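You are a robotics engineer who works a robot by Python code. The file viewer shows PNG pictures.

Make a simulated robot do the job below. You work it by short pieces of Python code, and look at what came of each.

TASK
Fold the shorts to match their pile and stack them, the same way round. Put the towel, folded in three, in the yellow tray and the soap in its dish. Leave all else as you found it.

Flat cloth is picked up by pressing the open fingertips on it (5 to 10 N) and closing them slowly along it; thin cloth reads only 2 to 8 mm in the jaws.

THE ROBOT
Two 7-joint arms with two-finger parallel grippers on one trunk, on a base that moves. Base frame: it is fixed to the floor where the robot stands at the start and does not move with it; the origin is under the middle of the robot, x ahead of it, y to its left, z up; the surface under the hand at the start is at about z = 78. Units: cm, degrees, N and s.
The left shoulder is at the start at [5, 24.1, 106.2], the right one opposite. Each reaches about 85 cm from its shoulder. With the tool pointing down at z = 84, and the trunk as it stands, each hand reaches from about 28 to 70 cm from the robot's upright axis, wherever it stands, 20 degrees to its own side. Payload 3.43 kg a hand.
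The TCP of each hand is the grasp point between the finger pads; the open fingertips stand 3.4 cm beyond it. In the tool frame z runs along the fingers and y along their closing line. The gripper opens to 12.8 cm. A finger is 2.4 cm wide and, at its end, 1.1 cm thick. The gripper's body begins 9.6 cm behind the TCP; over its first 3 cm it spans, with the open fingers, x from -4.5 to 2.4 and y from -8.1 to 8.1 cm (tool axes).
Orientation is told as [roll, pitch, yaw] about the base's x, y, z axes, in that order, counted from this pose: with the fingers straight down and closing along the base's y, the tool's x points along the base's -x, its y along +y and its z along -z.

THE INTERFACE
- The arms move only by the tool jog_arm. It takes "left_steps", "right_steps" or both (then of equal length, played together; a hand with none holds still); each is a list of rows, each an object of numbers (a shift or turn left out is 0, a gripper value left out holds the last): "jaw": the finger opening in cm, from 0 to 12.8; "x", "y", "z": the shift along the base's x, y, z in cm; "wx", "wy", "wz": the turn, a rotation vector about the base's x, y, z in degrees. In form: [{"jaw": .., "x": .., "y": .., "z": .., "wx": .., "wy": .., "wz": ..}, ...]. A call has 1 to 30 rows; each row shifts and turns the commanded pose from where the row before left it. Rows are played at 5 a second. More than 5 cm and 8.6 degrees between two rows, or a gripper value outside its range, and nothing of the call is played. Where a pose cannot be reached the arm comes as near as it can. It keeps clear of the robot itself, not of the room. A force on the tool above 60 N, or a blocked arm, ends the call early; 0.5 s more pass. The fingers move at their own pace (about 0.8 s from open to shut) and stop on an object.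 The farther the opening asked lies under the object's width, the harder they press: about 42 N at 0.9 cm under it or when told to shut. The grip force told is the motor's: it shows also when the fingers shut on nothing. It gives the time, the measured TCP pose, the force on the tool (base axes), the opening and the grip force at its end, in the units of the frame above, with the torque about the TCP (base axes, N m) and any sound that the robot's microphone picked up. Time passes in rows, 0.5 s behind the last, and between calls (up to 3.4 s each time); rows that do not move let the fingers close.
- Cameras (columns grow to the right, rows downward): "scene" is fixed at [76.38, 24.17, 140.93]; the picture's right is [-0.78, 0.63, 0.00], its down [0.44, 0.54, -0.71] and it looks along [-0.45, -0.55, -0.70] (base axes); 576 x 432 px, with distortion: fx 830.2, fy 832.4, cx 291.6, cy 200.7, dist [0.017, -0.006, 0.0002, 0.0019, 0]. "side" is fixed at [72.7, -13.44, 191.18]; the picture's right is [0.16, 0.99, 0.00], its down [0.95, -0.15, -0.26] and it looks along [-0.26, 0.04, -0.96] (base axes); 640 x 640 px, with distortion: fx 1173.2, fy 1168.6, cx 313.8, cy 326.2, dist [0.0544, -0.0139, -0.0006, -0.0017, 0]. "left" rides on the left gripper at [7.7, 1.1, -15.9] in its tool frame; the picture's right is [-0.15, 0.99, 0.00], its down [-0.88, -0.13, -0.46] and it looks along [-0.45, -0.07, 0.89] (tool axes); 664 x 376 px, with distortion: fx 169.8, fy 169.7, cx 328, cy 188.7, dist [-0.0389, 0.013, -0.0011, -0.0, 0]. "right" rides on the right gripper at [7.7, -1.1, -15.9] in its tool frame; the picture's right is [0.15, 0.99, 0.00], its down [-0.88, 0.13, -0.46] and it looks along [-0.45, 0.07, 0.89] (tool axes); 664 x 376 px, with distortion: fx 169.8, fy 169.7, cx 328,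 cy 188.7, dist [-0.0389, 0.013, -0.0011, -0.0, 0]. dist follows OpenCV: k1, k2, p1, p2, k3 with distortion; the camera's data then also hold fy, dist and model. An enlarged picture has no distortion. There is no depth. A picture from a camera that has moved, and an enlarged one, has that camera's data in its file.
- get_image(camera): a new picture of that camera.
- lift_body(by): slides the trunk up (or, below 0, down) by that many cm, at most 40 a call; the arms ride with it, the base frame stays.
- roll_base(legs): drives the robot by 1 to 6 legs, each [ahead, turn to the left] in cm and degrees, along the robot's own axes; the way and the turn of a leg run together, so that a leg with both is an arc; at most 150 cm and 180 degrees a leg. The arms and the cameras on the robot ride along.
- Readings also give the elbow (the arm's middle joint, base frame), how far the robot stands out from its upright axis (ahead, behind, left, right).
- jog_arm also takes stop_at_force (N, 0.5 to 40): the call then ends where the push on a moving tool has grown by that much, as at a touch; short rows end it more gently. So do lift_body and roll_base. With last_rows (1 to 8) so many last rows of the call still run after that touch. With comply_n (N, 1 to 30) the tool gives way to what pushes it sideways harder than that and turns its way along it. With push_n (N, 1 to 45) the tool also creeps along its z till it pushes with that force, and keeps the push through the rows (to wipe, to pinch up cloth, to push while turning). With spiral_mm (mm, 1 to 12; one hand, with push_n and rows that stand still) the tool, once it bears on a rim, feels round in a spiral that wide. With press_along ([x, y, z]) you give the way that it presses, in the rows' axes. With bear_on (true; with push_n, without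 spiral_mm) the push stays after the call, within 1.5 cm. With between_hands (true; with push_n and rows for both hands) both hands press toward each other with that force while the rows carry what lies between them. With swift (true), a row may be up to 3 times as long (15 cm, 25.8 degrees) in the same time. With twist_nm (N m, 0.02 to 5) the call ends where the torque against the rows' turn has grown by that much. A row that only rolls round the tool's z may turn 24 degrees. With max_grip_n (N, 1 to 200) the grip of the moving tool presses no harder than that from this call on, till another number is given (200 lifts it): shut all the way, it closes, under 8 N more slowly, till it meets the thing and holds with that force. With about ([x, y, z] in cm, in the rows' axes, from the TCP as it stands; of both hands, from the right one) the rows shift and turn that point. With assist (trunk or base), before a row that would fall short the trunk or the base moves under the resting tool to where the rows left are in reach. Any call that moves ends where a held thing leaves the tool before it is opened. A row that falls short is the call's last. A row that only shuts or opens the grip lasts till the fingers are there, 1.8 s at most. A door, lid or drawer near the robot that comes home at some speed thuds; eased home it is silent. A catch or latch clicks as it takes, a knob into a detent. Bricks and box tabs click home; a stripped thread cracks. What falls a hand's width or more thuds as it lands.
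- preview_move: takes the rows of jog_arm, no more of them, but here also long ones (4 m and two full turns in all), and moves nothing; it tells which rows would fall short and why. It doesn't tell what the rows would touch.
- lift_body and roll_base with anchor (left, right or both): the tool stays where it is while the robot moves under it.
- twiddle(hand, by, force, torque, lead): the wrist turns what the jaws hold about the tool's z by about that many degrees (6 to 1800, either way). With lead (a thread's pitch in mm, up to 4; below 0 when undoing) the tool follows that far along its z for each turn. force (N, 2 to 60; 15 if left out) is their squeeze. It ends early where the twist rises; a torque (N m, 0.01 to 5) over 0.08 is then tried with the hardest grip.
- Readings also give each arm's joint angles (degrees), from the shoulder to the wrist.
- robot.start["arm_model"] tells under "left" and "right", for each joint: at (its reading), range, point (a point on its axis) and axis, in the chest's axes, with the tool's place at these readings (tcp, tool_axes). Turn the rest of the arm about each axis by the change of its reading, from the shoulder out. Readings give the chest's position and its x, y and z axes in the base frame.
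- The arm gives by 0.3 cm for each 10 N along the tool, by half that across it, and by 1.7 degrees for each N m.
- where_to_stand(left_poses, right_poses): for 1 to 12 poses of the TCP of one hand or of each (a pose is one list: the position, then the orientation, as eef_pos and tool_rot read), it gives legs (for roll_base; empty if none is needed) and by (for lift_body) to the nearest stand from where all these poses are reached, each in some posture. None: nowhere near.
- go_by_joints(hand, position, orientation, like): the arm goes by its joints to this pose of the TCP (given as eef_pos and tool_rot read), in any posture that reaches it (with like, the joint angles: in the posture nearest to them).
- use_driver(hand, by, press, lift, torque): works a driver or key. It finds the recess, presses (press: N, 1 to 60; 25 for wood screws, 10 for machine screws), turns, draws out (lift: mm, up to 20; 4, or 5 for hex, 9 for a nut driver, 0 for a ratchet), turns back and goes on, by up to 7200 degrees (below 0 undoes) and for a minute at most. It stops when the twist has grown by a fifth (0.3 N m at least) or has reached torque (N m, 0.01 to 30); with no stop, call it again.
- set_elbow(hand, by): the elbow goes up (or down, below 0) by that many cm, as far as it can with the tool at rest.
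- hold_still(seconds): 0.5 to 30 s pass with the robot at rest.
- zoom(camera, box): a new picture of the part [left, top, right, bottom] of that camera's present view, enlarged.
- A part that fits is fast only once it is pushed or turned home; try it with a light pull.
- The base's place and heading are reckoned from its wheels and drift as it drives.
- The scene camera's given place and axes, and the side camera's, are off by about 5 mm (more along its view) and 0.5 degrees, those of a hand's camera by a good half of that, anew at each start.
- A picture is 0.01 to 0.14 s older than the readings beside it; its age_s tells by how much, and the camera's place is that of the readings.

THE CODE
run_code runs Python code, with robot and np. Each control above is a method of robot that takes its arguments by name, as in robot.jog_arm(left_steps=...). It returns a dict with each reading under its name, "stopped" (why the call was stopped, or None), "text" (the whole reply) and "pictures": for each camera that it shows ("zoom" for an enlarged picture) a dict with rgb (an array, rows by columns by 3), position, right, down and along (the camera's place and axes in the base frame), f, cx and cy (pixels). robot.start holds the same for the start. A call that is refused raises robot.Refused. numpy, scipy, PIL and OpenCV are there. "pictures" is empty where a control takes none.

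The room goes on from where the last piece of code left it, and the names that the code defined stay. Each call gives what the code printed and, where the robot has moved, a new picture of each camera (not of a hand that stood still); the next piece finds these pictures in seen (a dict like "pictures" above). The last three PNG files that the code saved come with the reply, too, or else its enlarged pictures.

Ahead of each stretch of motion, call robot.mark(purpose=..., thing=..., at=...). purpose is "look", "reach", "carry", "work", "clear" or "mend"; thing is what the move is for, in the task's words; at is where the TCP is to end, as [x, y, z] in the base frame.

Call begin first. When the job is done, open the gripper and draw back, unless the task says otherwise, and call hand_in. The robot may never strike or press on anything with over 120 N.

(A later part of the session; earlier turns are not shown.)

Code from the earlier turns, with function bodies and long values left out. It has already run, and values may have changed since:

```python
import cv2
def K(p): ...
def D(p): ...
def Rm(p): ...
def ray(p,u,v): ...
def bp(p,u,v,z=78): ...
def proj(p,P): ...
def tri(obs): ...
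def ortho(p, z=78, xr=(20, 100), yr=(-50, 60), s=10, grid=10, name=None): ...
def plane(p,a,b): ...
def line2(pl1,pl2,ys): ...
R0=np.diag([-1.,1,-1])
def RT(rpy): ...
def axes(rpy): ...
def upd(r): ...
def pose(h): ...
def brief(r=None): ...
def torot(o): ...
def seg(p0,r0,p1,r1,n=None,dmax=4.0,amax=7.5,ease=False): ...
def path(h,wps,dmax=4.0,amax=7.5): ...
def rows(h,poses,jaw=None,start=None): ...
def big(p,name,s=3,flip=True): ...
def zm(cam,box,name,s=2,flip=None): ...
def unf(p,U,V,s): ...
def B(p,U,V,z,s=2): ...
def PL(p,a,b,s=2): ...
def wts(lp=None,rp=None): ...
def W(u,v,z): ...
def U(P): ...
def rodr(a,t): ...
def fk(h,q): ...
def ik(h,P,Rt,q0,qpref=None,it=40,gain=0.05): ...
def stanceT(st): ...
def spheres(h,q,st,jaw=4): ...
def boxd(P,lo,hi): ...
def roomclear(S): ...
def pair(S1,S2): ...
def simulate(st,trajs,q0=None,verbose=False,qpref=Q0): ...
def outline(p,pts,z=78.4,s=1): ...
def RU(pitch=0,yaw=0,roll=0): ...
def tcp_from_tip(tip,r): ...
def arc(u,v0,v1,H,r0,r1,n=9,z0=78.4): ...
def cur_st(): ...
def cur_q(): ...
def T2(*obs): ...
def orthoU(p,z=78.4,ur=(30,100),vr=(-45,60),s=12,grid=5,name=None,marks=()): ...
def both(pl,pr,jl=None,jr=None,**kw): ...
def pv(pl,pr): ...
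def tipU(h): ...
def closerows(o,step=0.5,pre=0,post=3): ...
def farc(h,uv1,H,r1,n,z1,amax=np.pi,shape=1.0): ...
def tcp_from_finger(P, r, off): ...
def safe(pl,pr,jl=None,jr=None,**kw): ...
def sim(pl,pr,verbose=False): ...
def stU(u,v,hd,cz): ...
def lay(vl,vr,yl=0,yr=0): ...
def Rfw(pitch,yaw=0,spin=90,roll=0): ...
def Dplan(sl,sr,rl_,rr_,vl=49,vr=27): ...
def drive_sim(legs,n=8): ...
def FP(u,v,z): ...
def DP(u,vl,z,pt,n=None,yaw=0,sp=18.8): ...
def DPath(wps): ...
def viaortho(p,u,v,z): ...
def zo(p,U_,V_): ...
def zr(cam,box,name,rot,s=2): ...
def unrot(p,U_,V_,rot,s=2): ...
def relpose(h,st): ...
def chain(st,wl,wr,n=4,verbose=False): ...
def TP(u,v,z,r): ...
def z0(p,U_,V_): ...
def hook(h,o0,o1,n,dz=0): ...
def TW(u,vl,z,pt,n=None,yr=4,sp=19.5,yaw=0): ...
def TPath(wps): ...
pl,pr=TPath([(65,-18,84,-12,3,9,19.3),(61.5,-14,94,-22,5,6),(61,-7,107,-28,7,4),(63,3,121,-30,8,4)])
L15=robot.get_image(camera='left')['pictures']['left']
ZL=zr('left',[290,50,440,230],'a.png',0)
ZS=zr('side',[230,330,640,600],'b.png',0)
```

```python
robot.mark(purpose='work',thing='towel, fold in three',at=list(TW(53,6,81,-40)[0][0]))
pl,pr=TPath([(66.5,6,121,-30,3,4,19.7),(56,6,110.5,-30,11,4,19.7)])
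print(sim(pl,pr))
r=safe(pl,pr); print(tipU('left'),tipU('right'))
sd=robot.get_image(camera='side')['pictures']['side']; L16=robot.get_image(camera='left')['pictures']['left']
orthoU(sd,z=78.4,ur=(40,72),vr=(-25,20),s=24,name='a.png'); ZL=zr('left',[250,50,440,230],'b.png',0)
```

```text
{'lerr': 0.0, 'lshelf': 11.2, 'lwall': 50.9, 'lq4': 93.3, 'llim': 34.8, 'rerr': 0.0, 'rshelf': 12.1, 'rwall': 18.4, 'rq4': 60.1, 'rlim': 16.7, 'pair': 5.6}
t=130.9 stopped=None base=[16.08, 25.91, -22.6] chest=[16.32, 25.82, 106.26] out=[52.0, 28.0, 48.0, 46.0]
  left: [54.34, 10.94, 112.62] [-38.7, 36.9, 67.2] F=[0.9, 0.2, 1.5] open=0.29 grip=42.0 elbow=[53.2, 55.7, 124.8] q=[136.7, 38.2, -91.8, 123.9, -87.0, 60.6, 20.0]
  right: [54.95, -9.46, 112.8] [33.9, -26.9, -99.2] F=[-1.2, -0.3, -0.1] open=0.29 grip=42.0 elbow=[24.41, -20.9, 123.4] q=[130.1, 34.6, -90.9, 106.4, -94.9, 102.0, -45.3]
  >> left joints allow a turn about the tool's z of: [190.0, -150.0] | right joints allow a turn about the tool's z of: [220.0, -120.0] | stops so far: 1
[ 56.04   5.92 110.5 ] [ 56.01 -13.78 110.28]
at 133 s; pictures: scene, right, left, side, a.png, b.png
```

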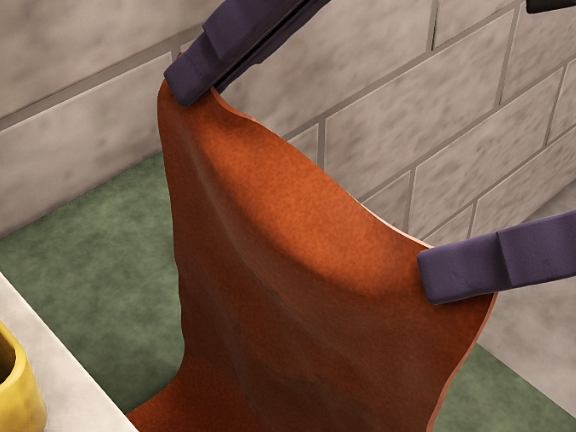

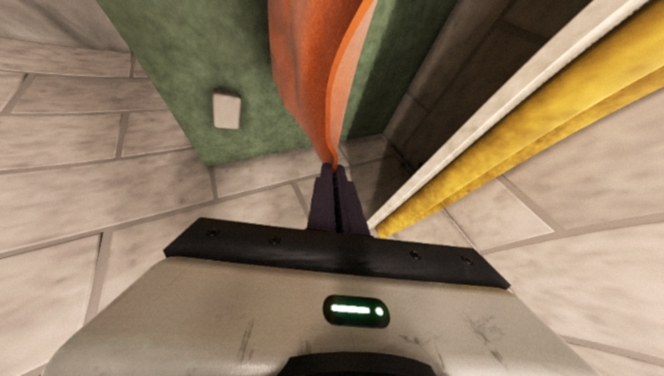

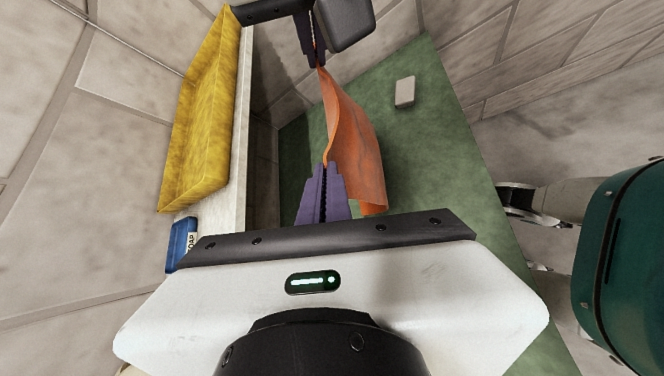

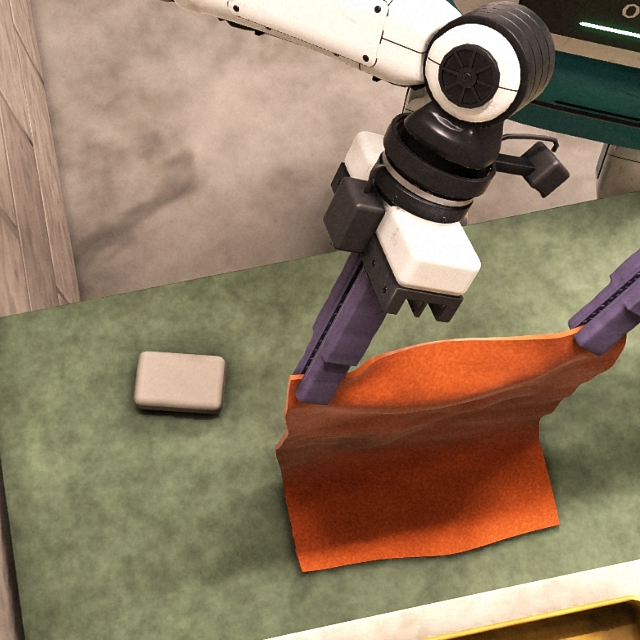

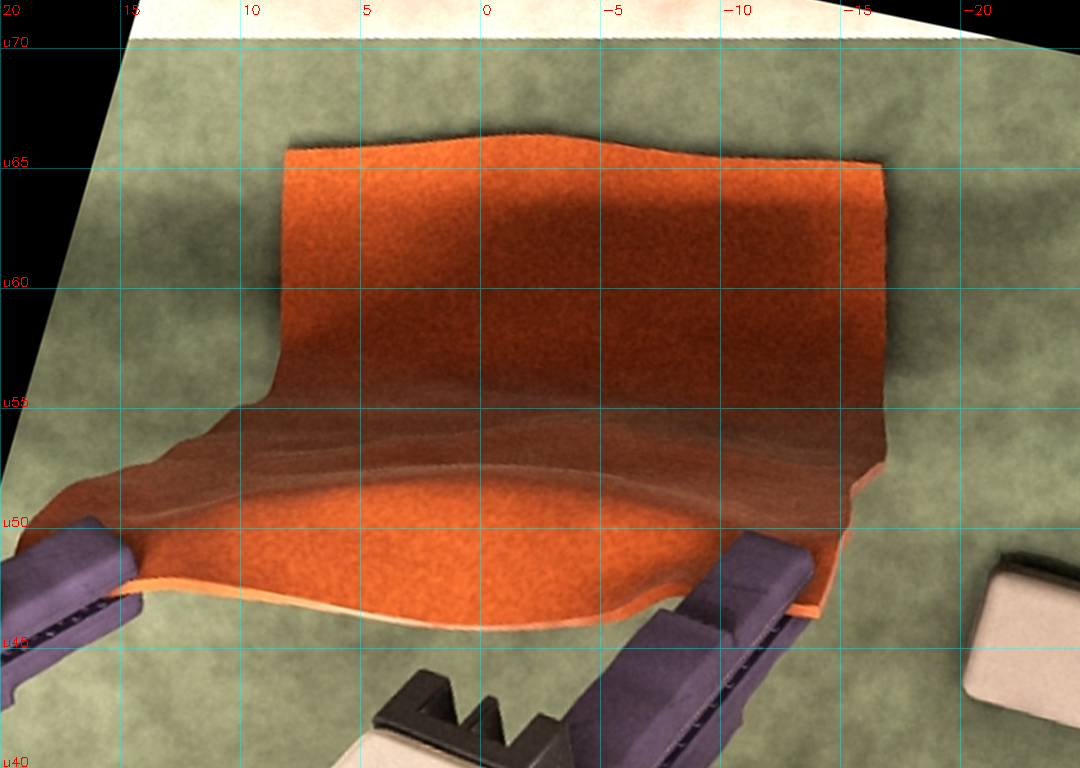

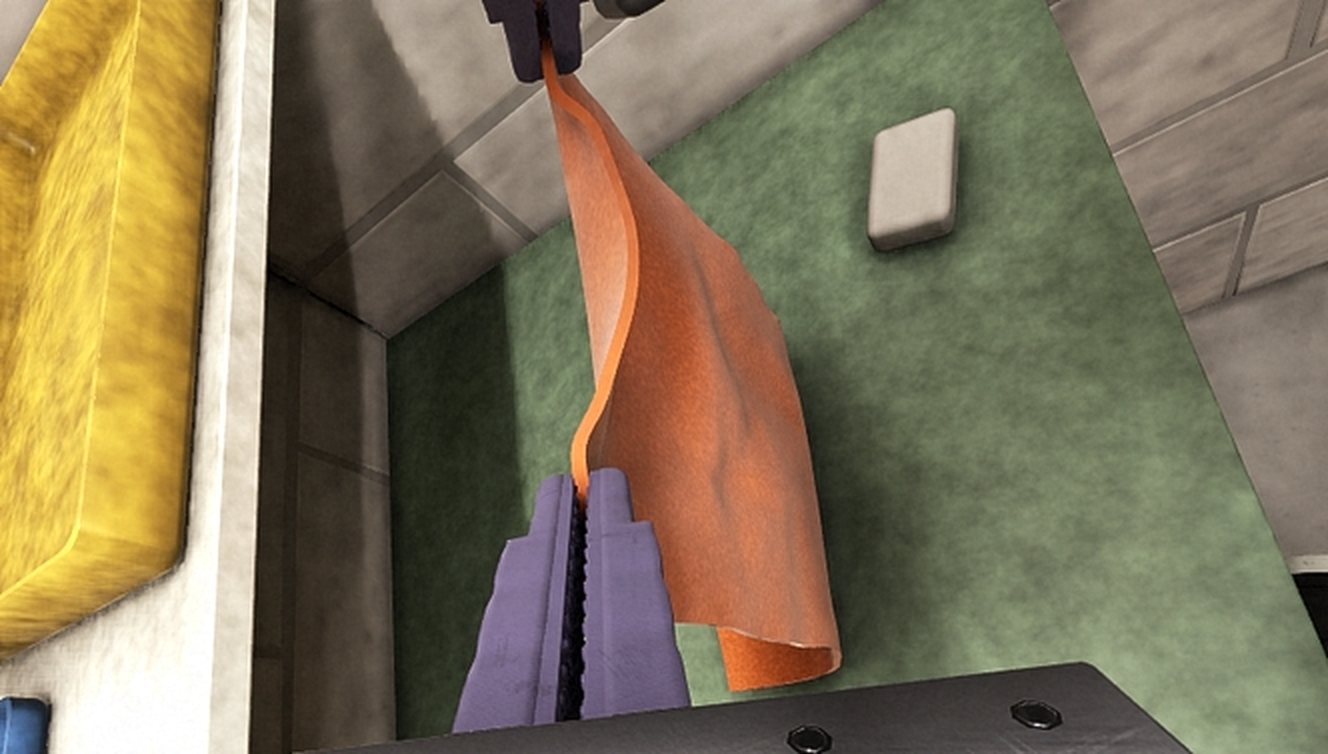

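```python
sc=robot.get_image(camera='scene')['pictures']['scene']
Zsc=robot.zoom(camera='scene',box=[100,60,260,432])['pictures']['zoom']; big(Zsc,'a.png',2,False)
def orange(rgb):
    r_,g,b=[rgb[...,i].astype(float) for i in range(3)]
    return (r_>1.55*g)&(r_>40)&(g>=b*0.9)
m=orange(cv2.GaussianBlur(sc['rgb'],(3,3),0))
def onv(p,u,v,V):
    d=U(ray(p,u,v)); o=U(p['position']); return o+d*(V-o[1])/d[1]
pts=[]
for row in list(range(84,410,12))+[410]:
    xs=np.where(m[row,100:300])[0]
    if len(xs): pts.append((xs[0]+100,row))
for V in (-15.5,-16.5):
    P=np.array([onv(sc,u,v,V) for u,v in pts]); print(V,np.round(P[:,[0,2]],1).tolist(), np.linalg.norm(np.diff(P,axis=0),axis=1).sum())
print('on table',np.round(U(bp(sc,130,412,78.4)),1),np.round(U(bp(sc,165,388,78.4)),1))
```

```text
-15.5 [[55.9, 110.4], [56.3, 109.7], [56.5, 108.9], [56.5, 108.0], [56.6, 107.0], [56.5, 106.0], [56.5, 104.9], [56.5, 103.9], [56.4, 102.8], [56.4, 101.6], [56.4, 100.5], [56.5, 99.3], [56.5, 98.2], [56.7, 97.0], [56.7, 95.8], [56.7, 94.4], [56.7, 93.0], [56.8, 91.8], [56.8, 90.3], [56.9, 88.8], [57.0, 87.4], [57.0, 85.8], [57.1, 84.3], [57.5, 82.9], [58.1, 81.8], [59.2, 81.1], [60.8, 81.0], [62.6, 81.1], [62.9, 81.2]] 34.06663942860774
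-16.5 [[55.3, 109.6], [55.7, 108.9], [55.9, 108.0], [56.0, 107.1], [56.0, 106.1], [55.9, 105.0], [55.9, 103.9], [56.0, 102.9], [55.9, 101.7], [55.8, 100.5], [55.8, 99.3], [55.9, 98.2], [55.9, 97.0], [56.1, 95.8], [56.1, 94.5], [56.1, 93.1], [56.1, 91.7], [56.2, 90.4], [56.2, 88.9], [56.3, 87.4], [56.5, 86.0], [56.4, 84.3], [56.5, 82.7], [56.9, 81.3], [57.6, 80.1], [58.7, 79.5], [60.3, 79.3], [62.2, 79.5], [62.5, 79.5]] 35.01530666477443
on table [ 62.4 -17.   78.4] [ 58.8 -17.   78.4]
at 133 s; pictures: a.png
```

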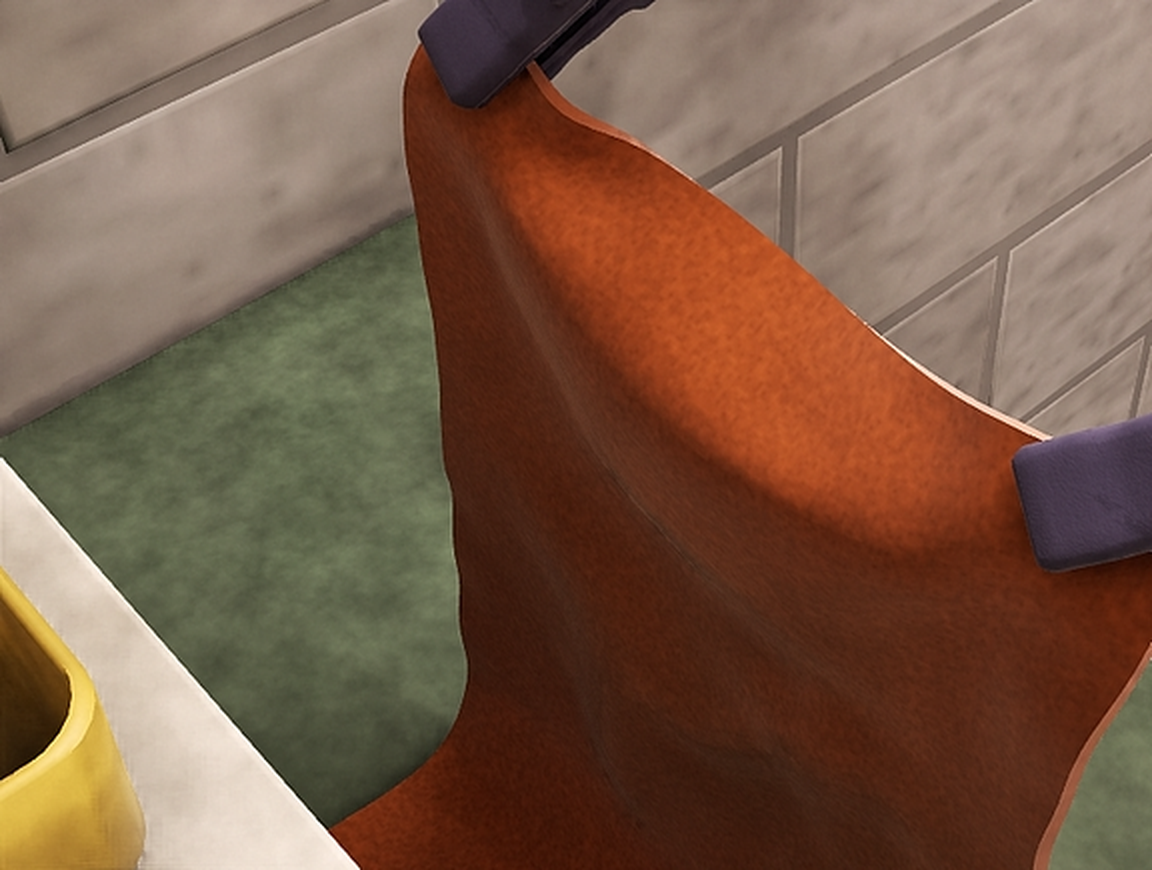

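```python
pl,pr=TPath([(53.2,6,107.6,-30,3,4,19.7),(53.6,6,105.6,-30,2,4,19.7),(66,6,93.6,-26,13,4,19.7)])
print(sim(pl,pr))
r=safe(pl,pr); print(tipU('left'),tipU('right'))
sd=robot.get_image(camera='side')['pictures']['side']; L17=robot.get_image(camera='left')['pictures']['left']
orthoU(sd,z=79.3,ur=(40,72),vr=(-25,20),s=24,name='a.png'); ZL=zr('left',[270,30,500,230],'b.png',0); zr('scene',[100,250,400,432],'c.png',0);
```

```text
{'lerr': 0.0, 'lshelf': 4.3, 'lwall': 52.9, 'lq4': 123.1, 'llim': 34.4, 'rerr': 0.0, 'rshelf': 4.9, 'rwall': 16.1, 'rq4': 95.2, 'rlim': 18.8, 'pair': 6.3}
t=136.7 stopped=None base=[16.08, 25.91, -22.6] chest=[16.3, 25.81, 106.19] out=[62.0, 28.0, 52.0, 41.0]
  left: [64.45, 11.61, 95.72] [-34.3, 38.7, 69.7] F=[0.0, 1.6, 1.8] open=0.29 grip=41.6 elbow=[57.6, 57.3, 115.6] q=[115.7, 45.6, -109.2, 123.7, -114.0, 42.4, 18.7]
  right: [65.15, -8.82, 96.1] [30.0, -27.6, -97.7] F=[-1.7, 1.9, 0.8] open=0.29 grip=41.8 elbow=[33.0, -18.4, 116.6] q=[111.7, 23.1, -102.9, 95.9, -110.4, 87.8, -39.9]
  >> left joints allow a turn about the tool's z of: [230.0, -220.0] | right joints allow a turn about the tool's z of: [230.0, -130.0] | stops so far: 1
[66.01  6.08 93.53] [ 66.06 -13.64  93.49]
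at 137 s; pictures: scene, right, left, side, a.png, b.png, c.png
```

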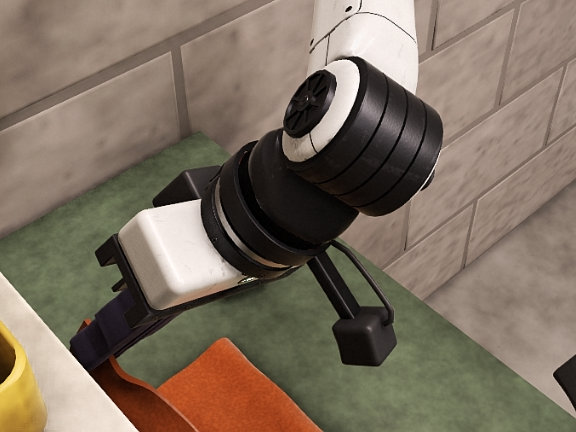

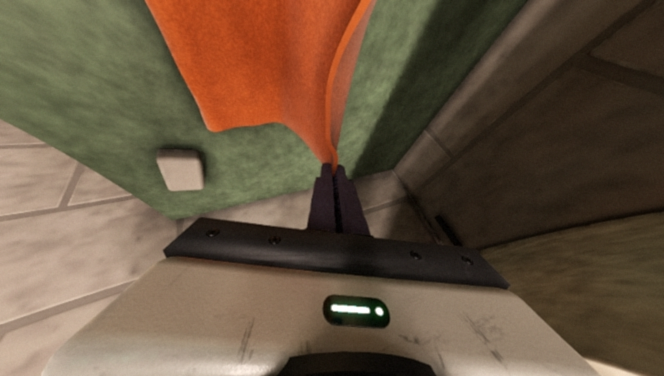

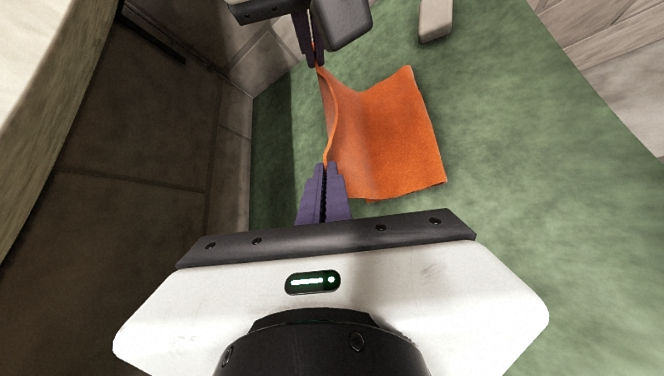

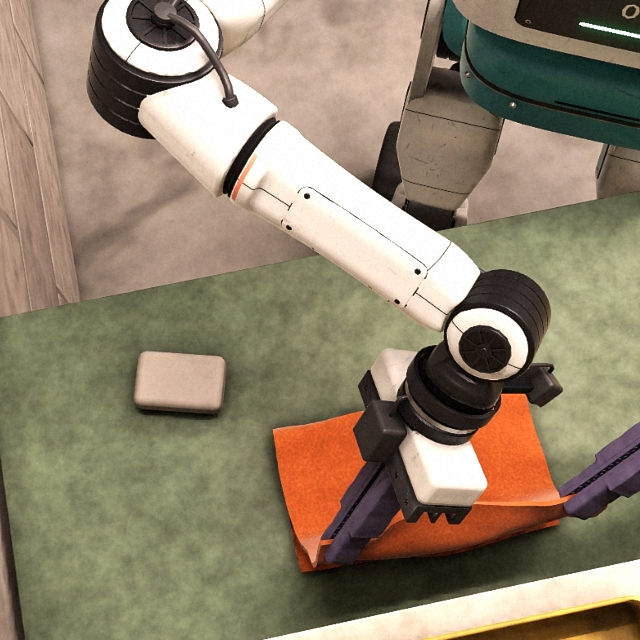

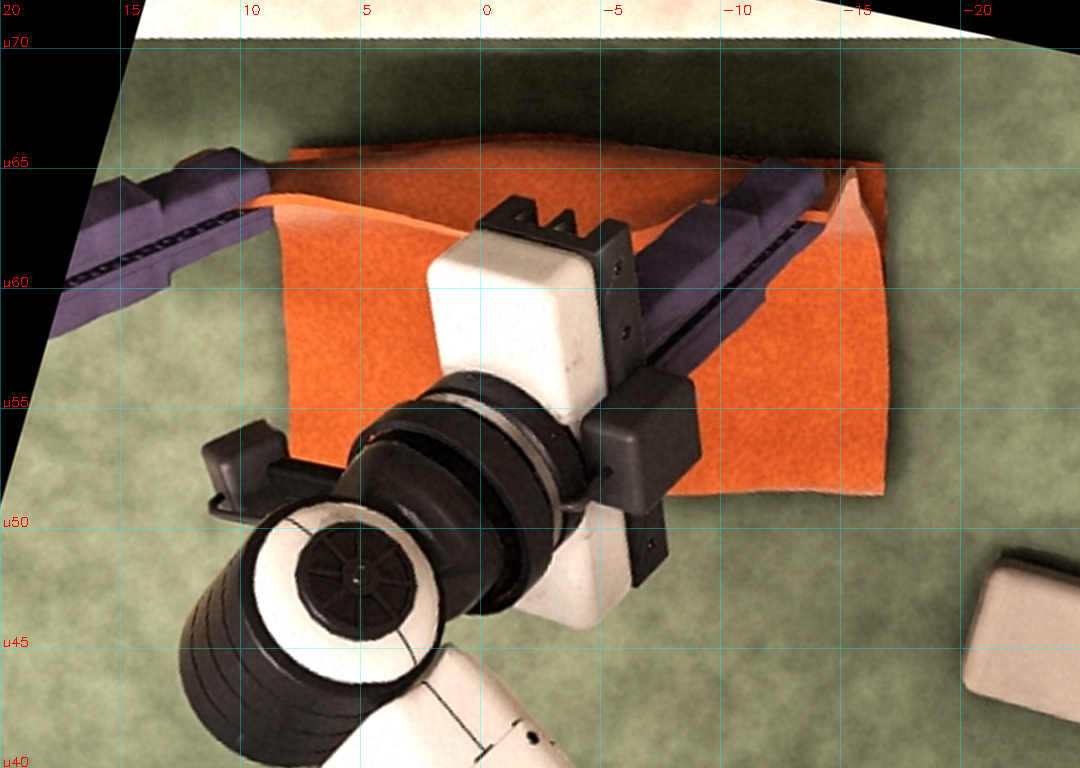

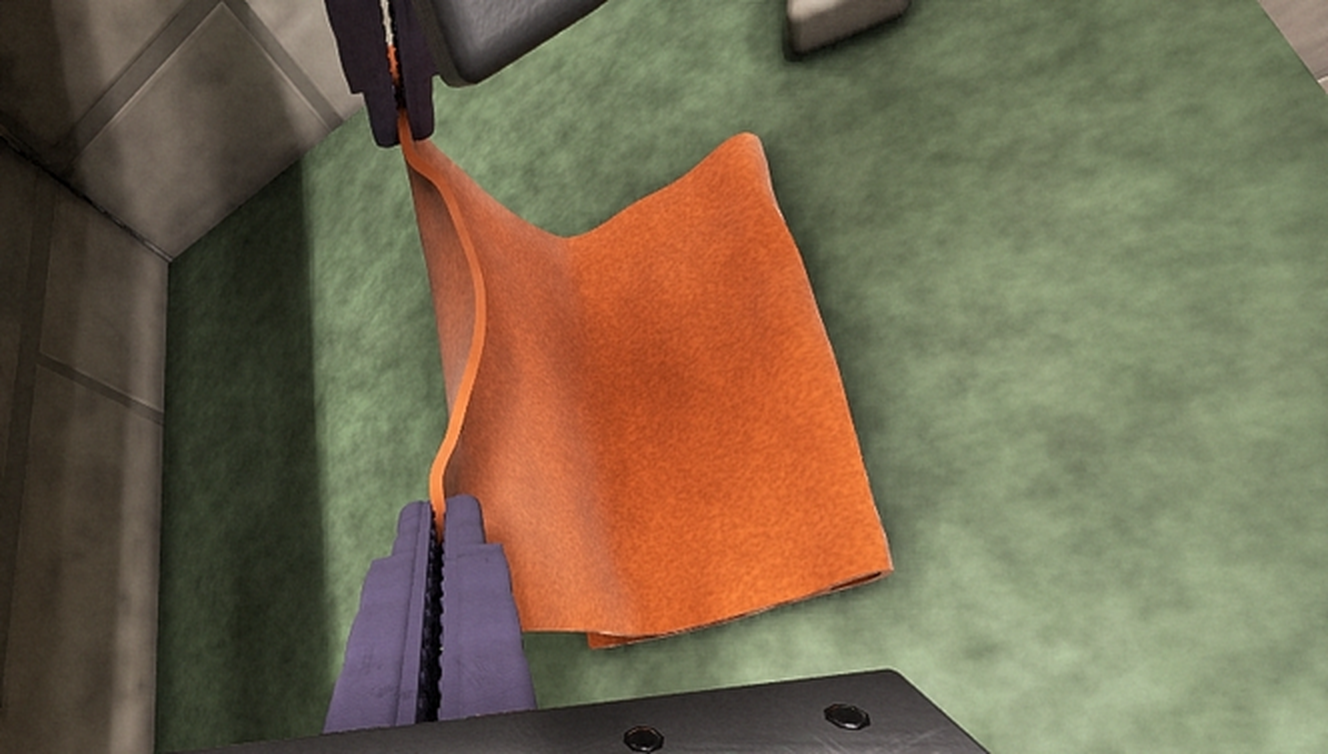

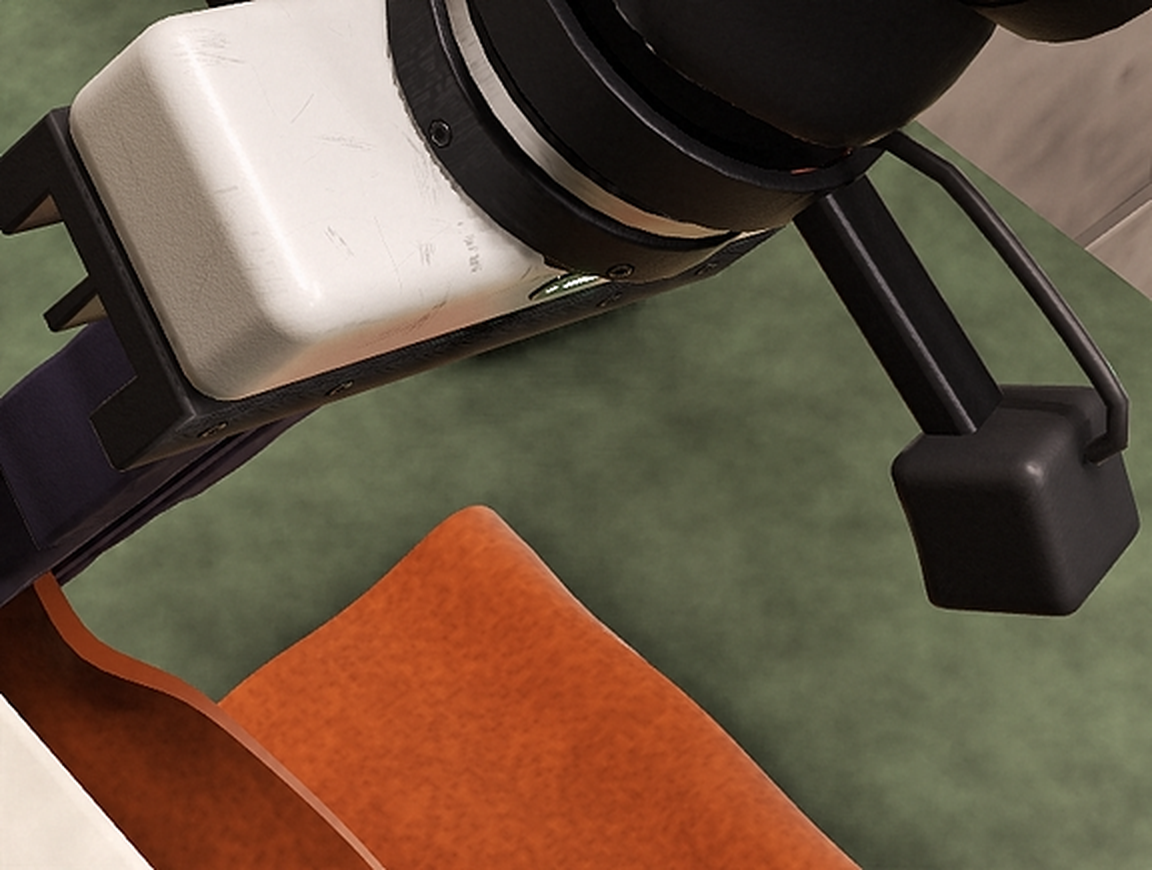

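```python
pl,pr=TPath([(65.6,6,91.8,-26,2,4,19.7),(57,5.9,83.6,-32,9,4,19.8),(54.5,5.8,81.7,-35,4,4,19.8)])
print(sim(pl,pr)); print([round(roomclear(spheres(h,o[-1][0],cur_st()))['table'],1) for h,o in simulate(cur_st(),{'left':pl,'right':pr},q0=cur_q(),qpref=None)[1].items()])
r=safe(pl,pr); print(tipU('left'),tipU('right'))
sd=robot.get_image(camera='side')['pictures']['side']
orthoU(sd,z=79.8,ur=(40,72),vr=(-25,20),s=24,name='a.png'); ZL=zr('left',[170,30,420,230],'b.png',0); zr('scene',[100,250,400,432],'c.png',0);
```

```text
{'lerr': 1.2, 'lshelf': 3.3, 'lwall': 52.8, 'lq4': 123.8, 'llim': 2.0, 'rerr': 0.0, 'rshelf': 5.5, 'rwall': 13.0, 'rq4': 96.2, 'rlim': 26.9, 'pair': 6.4}
[np.float64(5.0), np.float64(6.0)]
t=140.7 stopped=None base=[16.08, 25.91, -22.6] chest=[16.31, 25.82, 106.33] out=[51.0, 28.0, 45.0, 49.0]
  left: [52.56, 10.71, 83.8] [-44.4, 34.9, 63.8] F=[2.0, 1.2, 2.7] open=0.29 grip=42.0 elbow=[61.2, 48.2, 106.0] q=[90.9, 29.8, -113.4, 140.4, -164.1, 72.4, 51.0]
  right: [53.28, -9.74, 83.88] [39.0, -25.3, -101.7] F=[-0.4, 1.4, 0.8] open=0.29 grip=41.5 elbow=[28.0, -24.4, 110.79] q=[102.1, 38.3, -115.7, 130.4, -137.2, 87.9, -10.6]
  >> left joints allow a turn about the tool's z of: [240.0, -140.0] | right joints allow a turn about the tool's z of: [220.0, -180.0] | stops so far: 1
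[54.43  5.76 81.81] [ 54.53 -13.96  81.49]
at 141 s; pictures: scene, right, left, side, a.png, b.png, c.png
```

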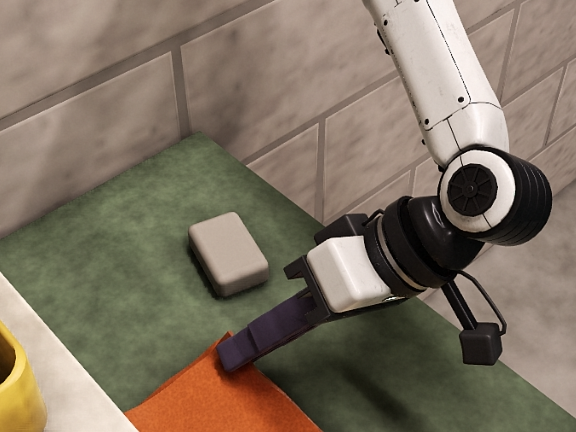

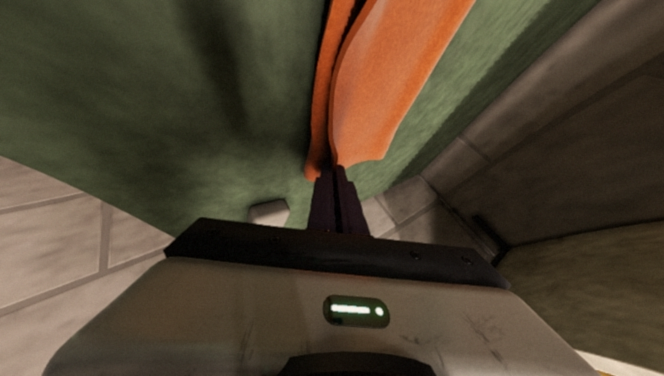

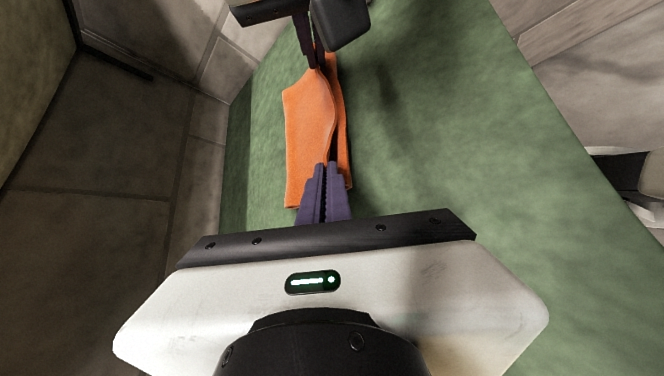

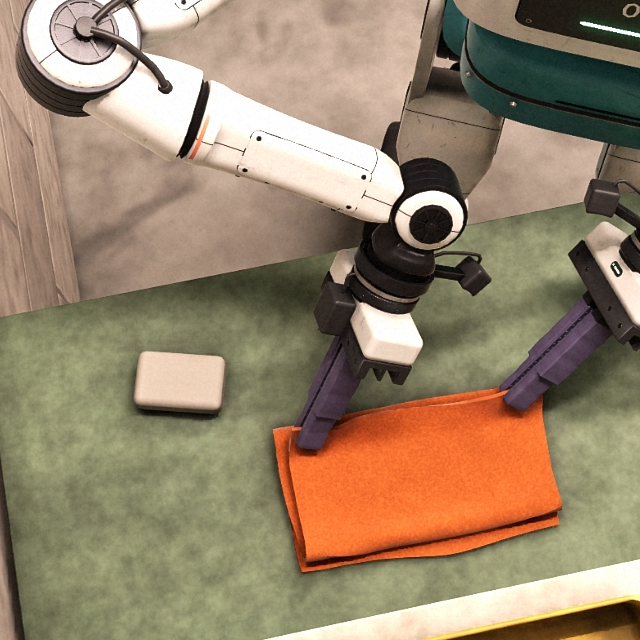

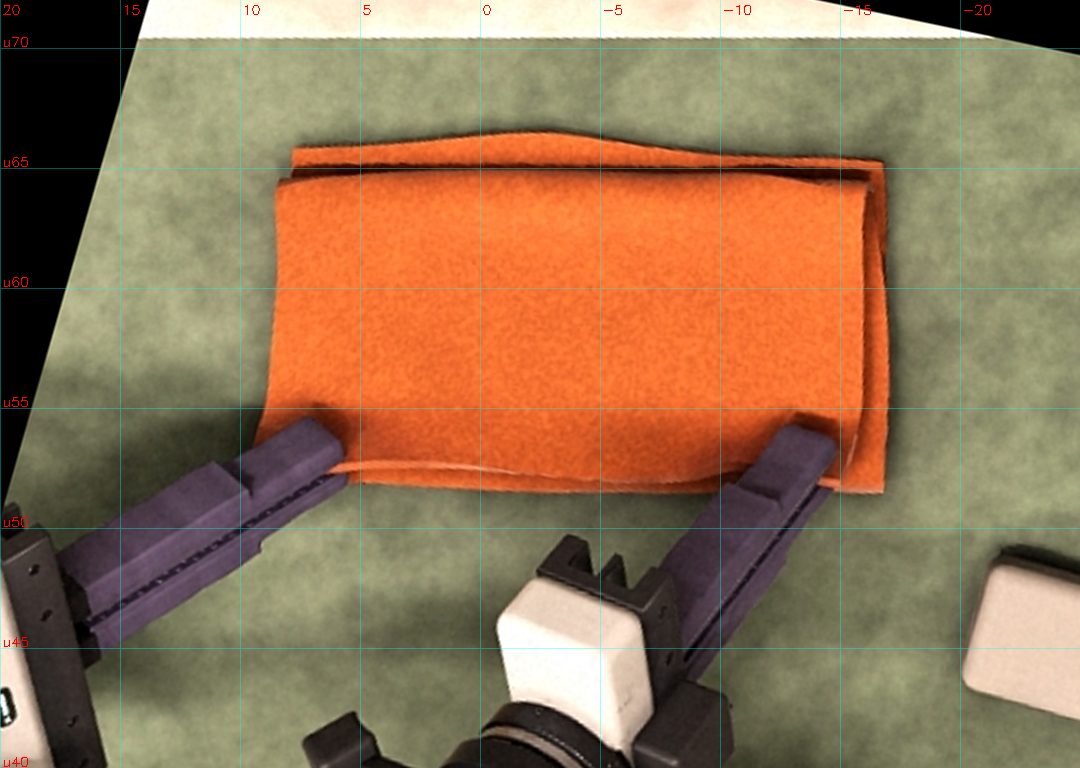

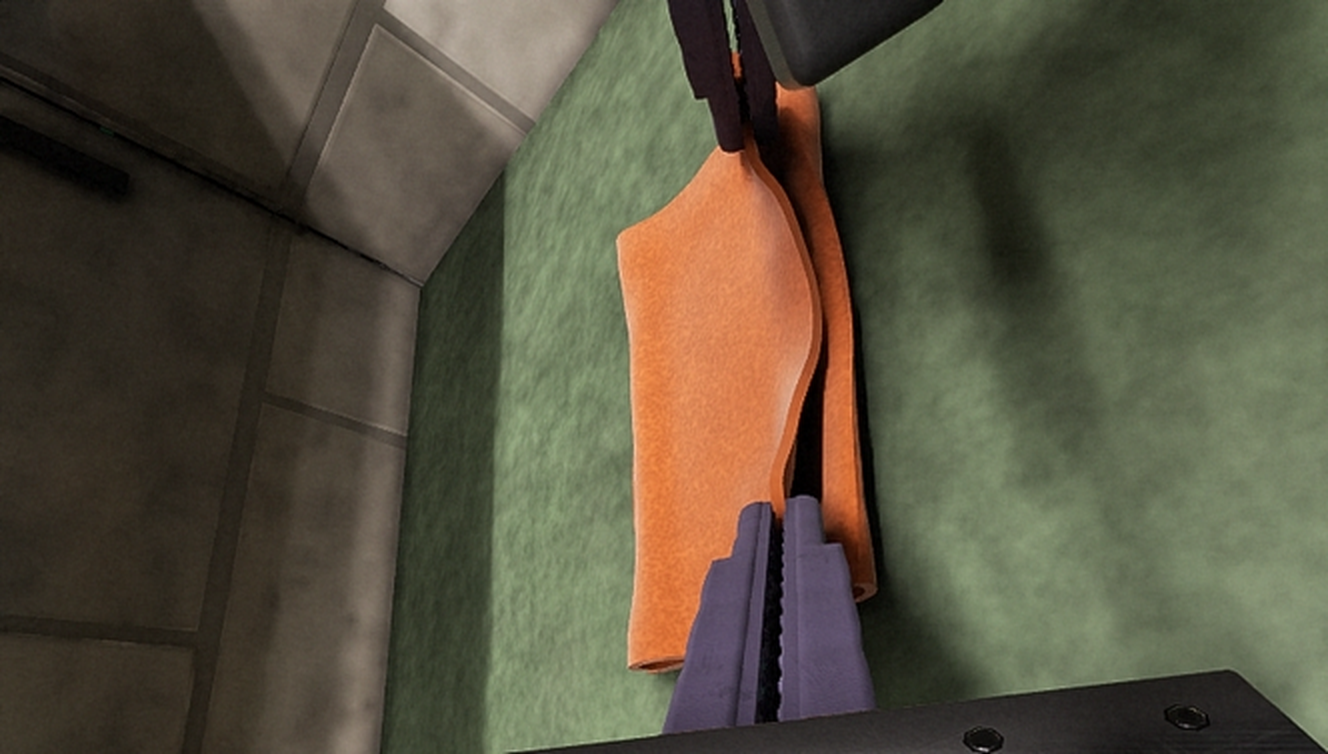

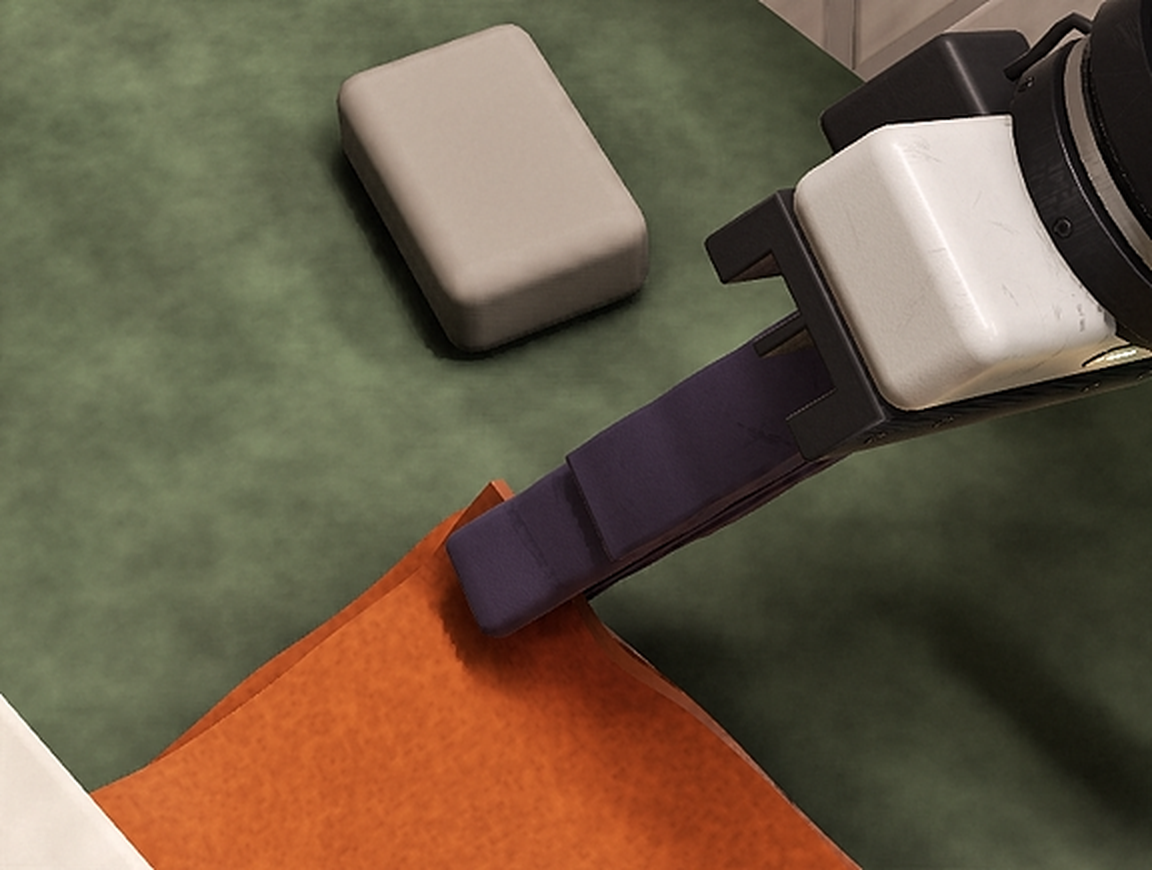

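```python
pl,pr=TPath([(54.8,5.2,81.7,-33,2,4,19.8)])
r=safe(pl,pr)
robot.mark(purpose='reach',thing='folded towel, both ends',at=list(W(56,5,83)))
def unhook(h,o0,o1,n):
    p,r=pose(h); y=(r.as_matrix()@R0)[:,1]; y=y*np.sign(y@W(1,0,0))
    js=np.linspace(o0,o1,n+1)[1:]
    return [(p+y*(j-o0)/2,r) for j in js],list(js)
ul,jl=unhook('left',0.3,3.0,2); ur,jr=unhook('right',0.3,3.0,2)
cL=Rfw(-35,-18,0); cR=Rfw(-35,18,0)
def cont(start,wps):
    p,r=start; out=[]
    for p1,r1,n in wps: out+=seg(p,r,p1,r1,n); p,r=p1,r1
    return out
mL=Rfw(-30,-10,50,-25); mR=Rfw(-30,10,-45,-8)
pl=ul+[ul[-1]]+cont(ul[-1],[(ul[-1][0]+W(-2.5,0.5,1.0),ul[-1][1],2),(*TP(54,10,88,mL),7),(*TP(57.5,6,85,cL),9)])
pr=ur+[ur[-1]]+cont(ur[-1],[(ur[-1][0]+W(-2.5,0,1.0),ur[-1][1],2),(*TP(55,-16,88,mR),7),(*TP(57.5,-13.5,85,cR),9)])
print(sim(pl,pr)); print(pv(pl,pr))
print(max(np.degrees((b[1]*a[1].inv()).magnitude()) for P in(pl,pr) for a,b in zip(P,P[1:])))
```

```text
t=141.5 stopped=None base=[16.08, 25.91, -22.6] chest=[16.3, 25.82, 106.32] out=[52.0, 28.0, 45.0, 49.0]
  left: [53.1, 10.14, 83.79] [-42.2, 35.5, 64.7] F=[0.5, 3.3, 2.5] open=0.29 grip=42.0 elbow=[61.1, 48.7, 106.4] q=[91.7, 30.6, -112.4, 138.7, -161.1, 68.7, 49.9]
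  right: [53.68, -10.43, 84.01] [37.5, -26.6, -101.0] F=[-1.3, 2.8, -0.5] open=0.29 grip=41.8 elbow=[27.9, -24.4, 111.1] q=[102.8, 38.3, -115.6, 128.6, -135.4, 87.4, -13.4]
  >> left joints allow a turn about the tool's z of: [250.0, -160.0] | right joints allow a turn about the tool's z of: [220.0, -180.0] | stops so far: 1
{'lerr': 0.2, 'lshelf': 2.2, 'lwall': 45.4, 'lq4': 116.4, 'llim': 4.2, 'rerr': 0.0, 'rshelf': 19.8, 'rwall': 8.9, 'rq4': 113.4, 'rlim': 2.2, 'pair': 7.1}
every row is in reach
8.050018683051412
at 141 s; pictures: scene, right, left, side
```

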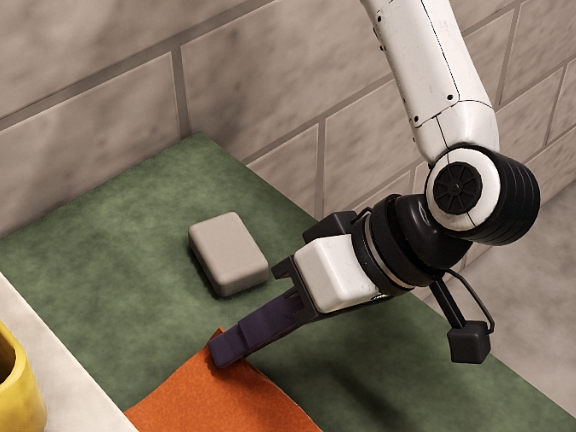

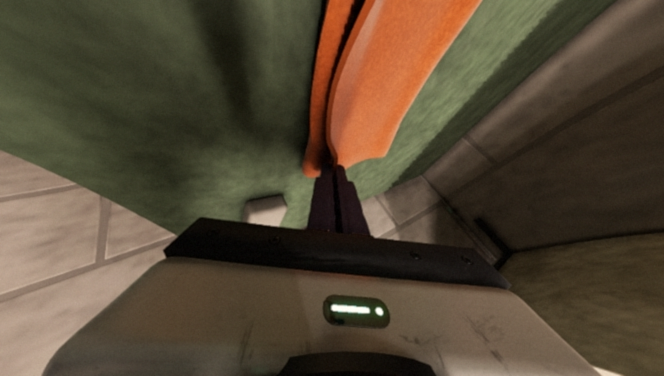

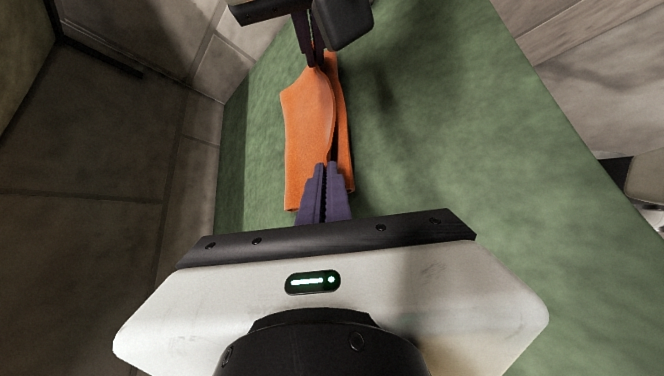

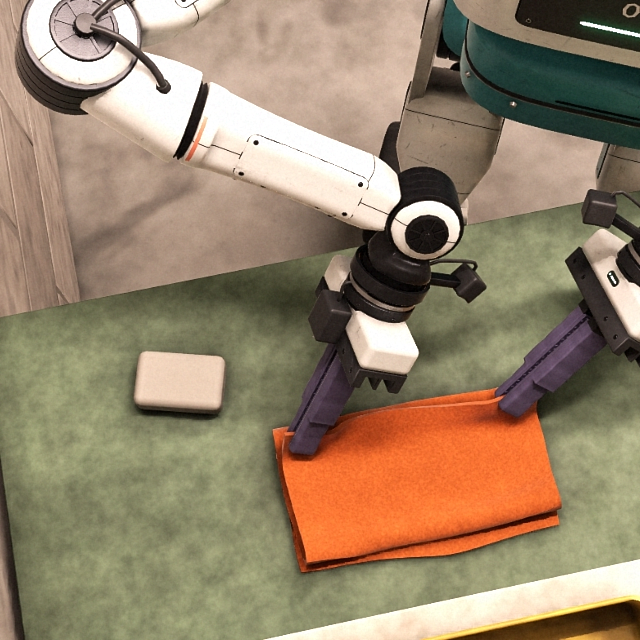

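```python
print(len(pl),len(pr),jl,jr)
for a,b in zip(pl,pr): print(np.round(U(a[0]),1),np.round(U(b[0]),1))
```

```text
21 21 [np.float64(1.6500000000000001), np.float64(3.0)] [np.float64(1.6500000000000001), np.float64(3.0)]
[54.1  7.5 84.2] [ 53.7 -13.   84.4]
[54.7  7.5 84.5] [ 54.2 -12.9  84.7]
[54.7  7.5 84.5] [ 54.2 -12.9  84.7]
[53.4  7.8 85. ] [ 53.  -12.9  85.2]
[52.2  8.  85.5] [ 51.7 -12.9  85.7]
[52.2  8.5 86.3] [ 52.  -13.4  86.5]
[52.3  9.1 87. ] [ 52.2 -13.8  87.2]
[52.4  9.6 87.7] [ 52.4 -14.2  88. ]
[52.5 10.1 88.5] [ 52.6 -14.6  88.7]
[52.6 10.6 89.2] [ 52.8 -15.   89.4]
[52.7 11.2 89.9] [ 53.  -15.4  90.2]
[52.7 11.7 90.7] [ 53.3 -15.8  90.9]
[53.1 11.1 90.3] [ 53.5 -15.6  90.6]
[53.4 10.6 90. ] [ 53.8 -15.4  90.2]
[53.7 10.  89.7] [ 54.1 -15.3  89.9]
[54.   9.4 89.4] [ 54.3 -15.1  89.5]
[54.4  8.9 89.1] [ 54.6 -14.9  89.2]
[54.7  8.3 88.7] [ 54.9 -14.7  88.8]
[55.   7.7 88.4] [ 55.1 -14.5  88.5]
[55.3  7.2 88.1] [ 55.4 -14.3  88.1]
[55.6  6.6 87.8] [ 55.6 -14.1  87.8]
at 141 s; pictures: none, as the robot has not moved
```

```python
robot.mark(purpose='reach',thing='folded towel',at=[float(x) for x in pl[-1][0]])
J=[1.65,3.0,3.0,3.0,3.0]+list(np.linspace(3.0,5.5,9)[1:])+[5.5]*8
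print(len(J))
r=safe(pl,pr,J,J)
print(tipU('left'),tipU('right'))
```

```text
21
t=146.2 stopped=None base=[16.08, 25.91, -22.6] chest=[16.31, 25.82, 106.3] out=[56.0, 28.0, 30.0, 57.0]
  left: [55.26, 9.35, 87.74] [0.3, -35.2, -15.4] F=[-0.7, 2.3, 1.3] open=5.47 grip=0.1 elbow=[52.6, 34.9, 124.6] q=[127.9, -0.1, -118.3, 116.7, -98.4, 67.4, -56.5]
  right: [56.35, -11.35, 87.76] [0.0, -34.9, 20.5] F=[-0.4, 0.6, -0.3] open=5.47 grip=0.0 elbow=[16.8, -28.5, 112.0] q=[112.2, 59.7, -115.5, 113.9, -88.7, 45.7, -168.9]
  >> left joints allow a turn about the tool's z of: [110.0, -250.0] | right joints allow a turn about the tool's z of: [340.0, 0.0] | stops so far: 1
[57.52  6.04 84.96] [ 57.58 -13.5   84.97]
at 146 s; pictures: scene, right, left, side
```

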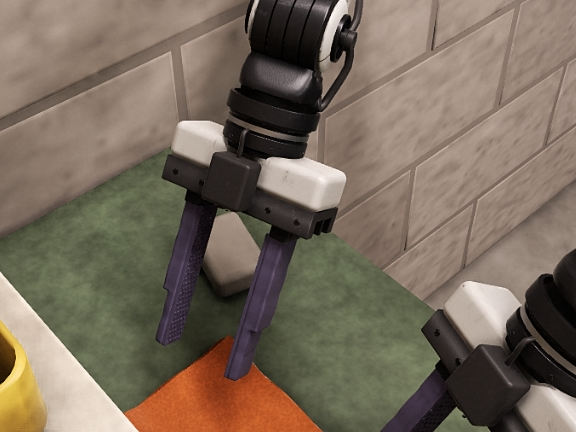

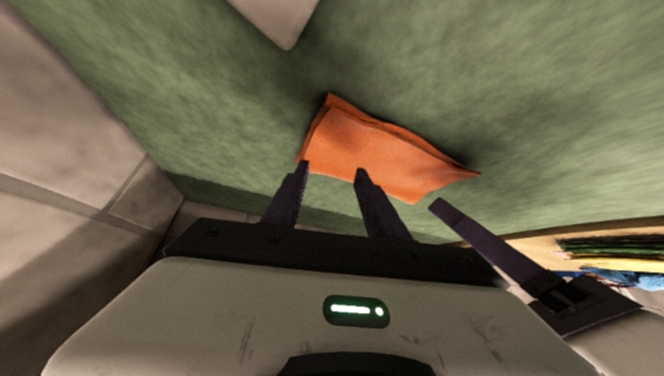

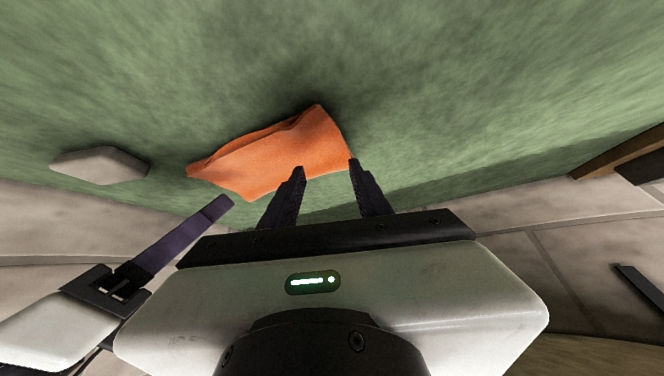

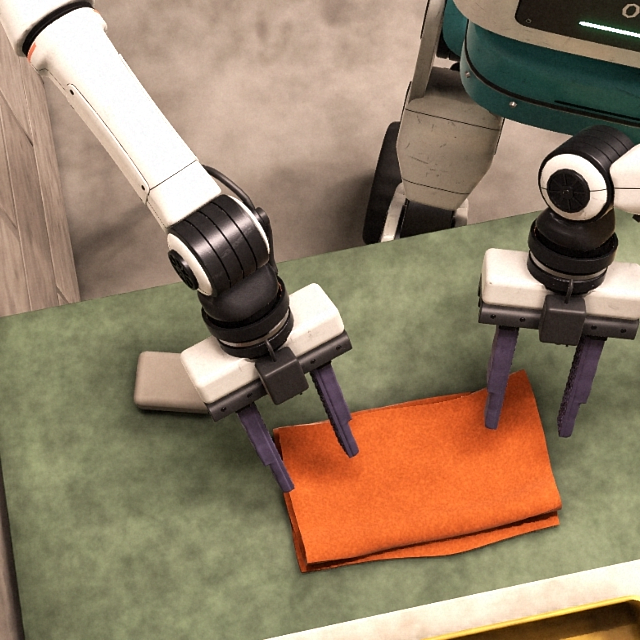

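```python
p=robot.zoom(camera='side',box=[240,330,600,620])['pictures']['zoom']
orthoU(p,79.1,(45,72),(-25,15),24,5,'a.png')
zm('left',[170,70,400,240],'b.png')
zm('right',[270,70,500,240],'c.png')
```

```text
at 146 s; pictures: a.png, b.png, c.png
```

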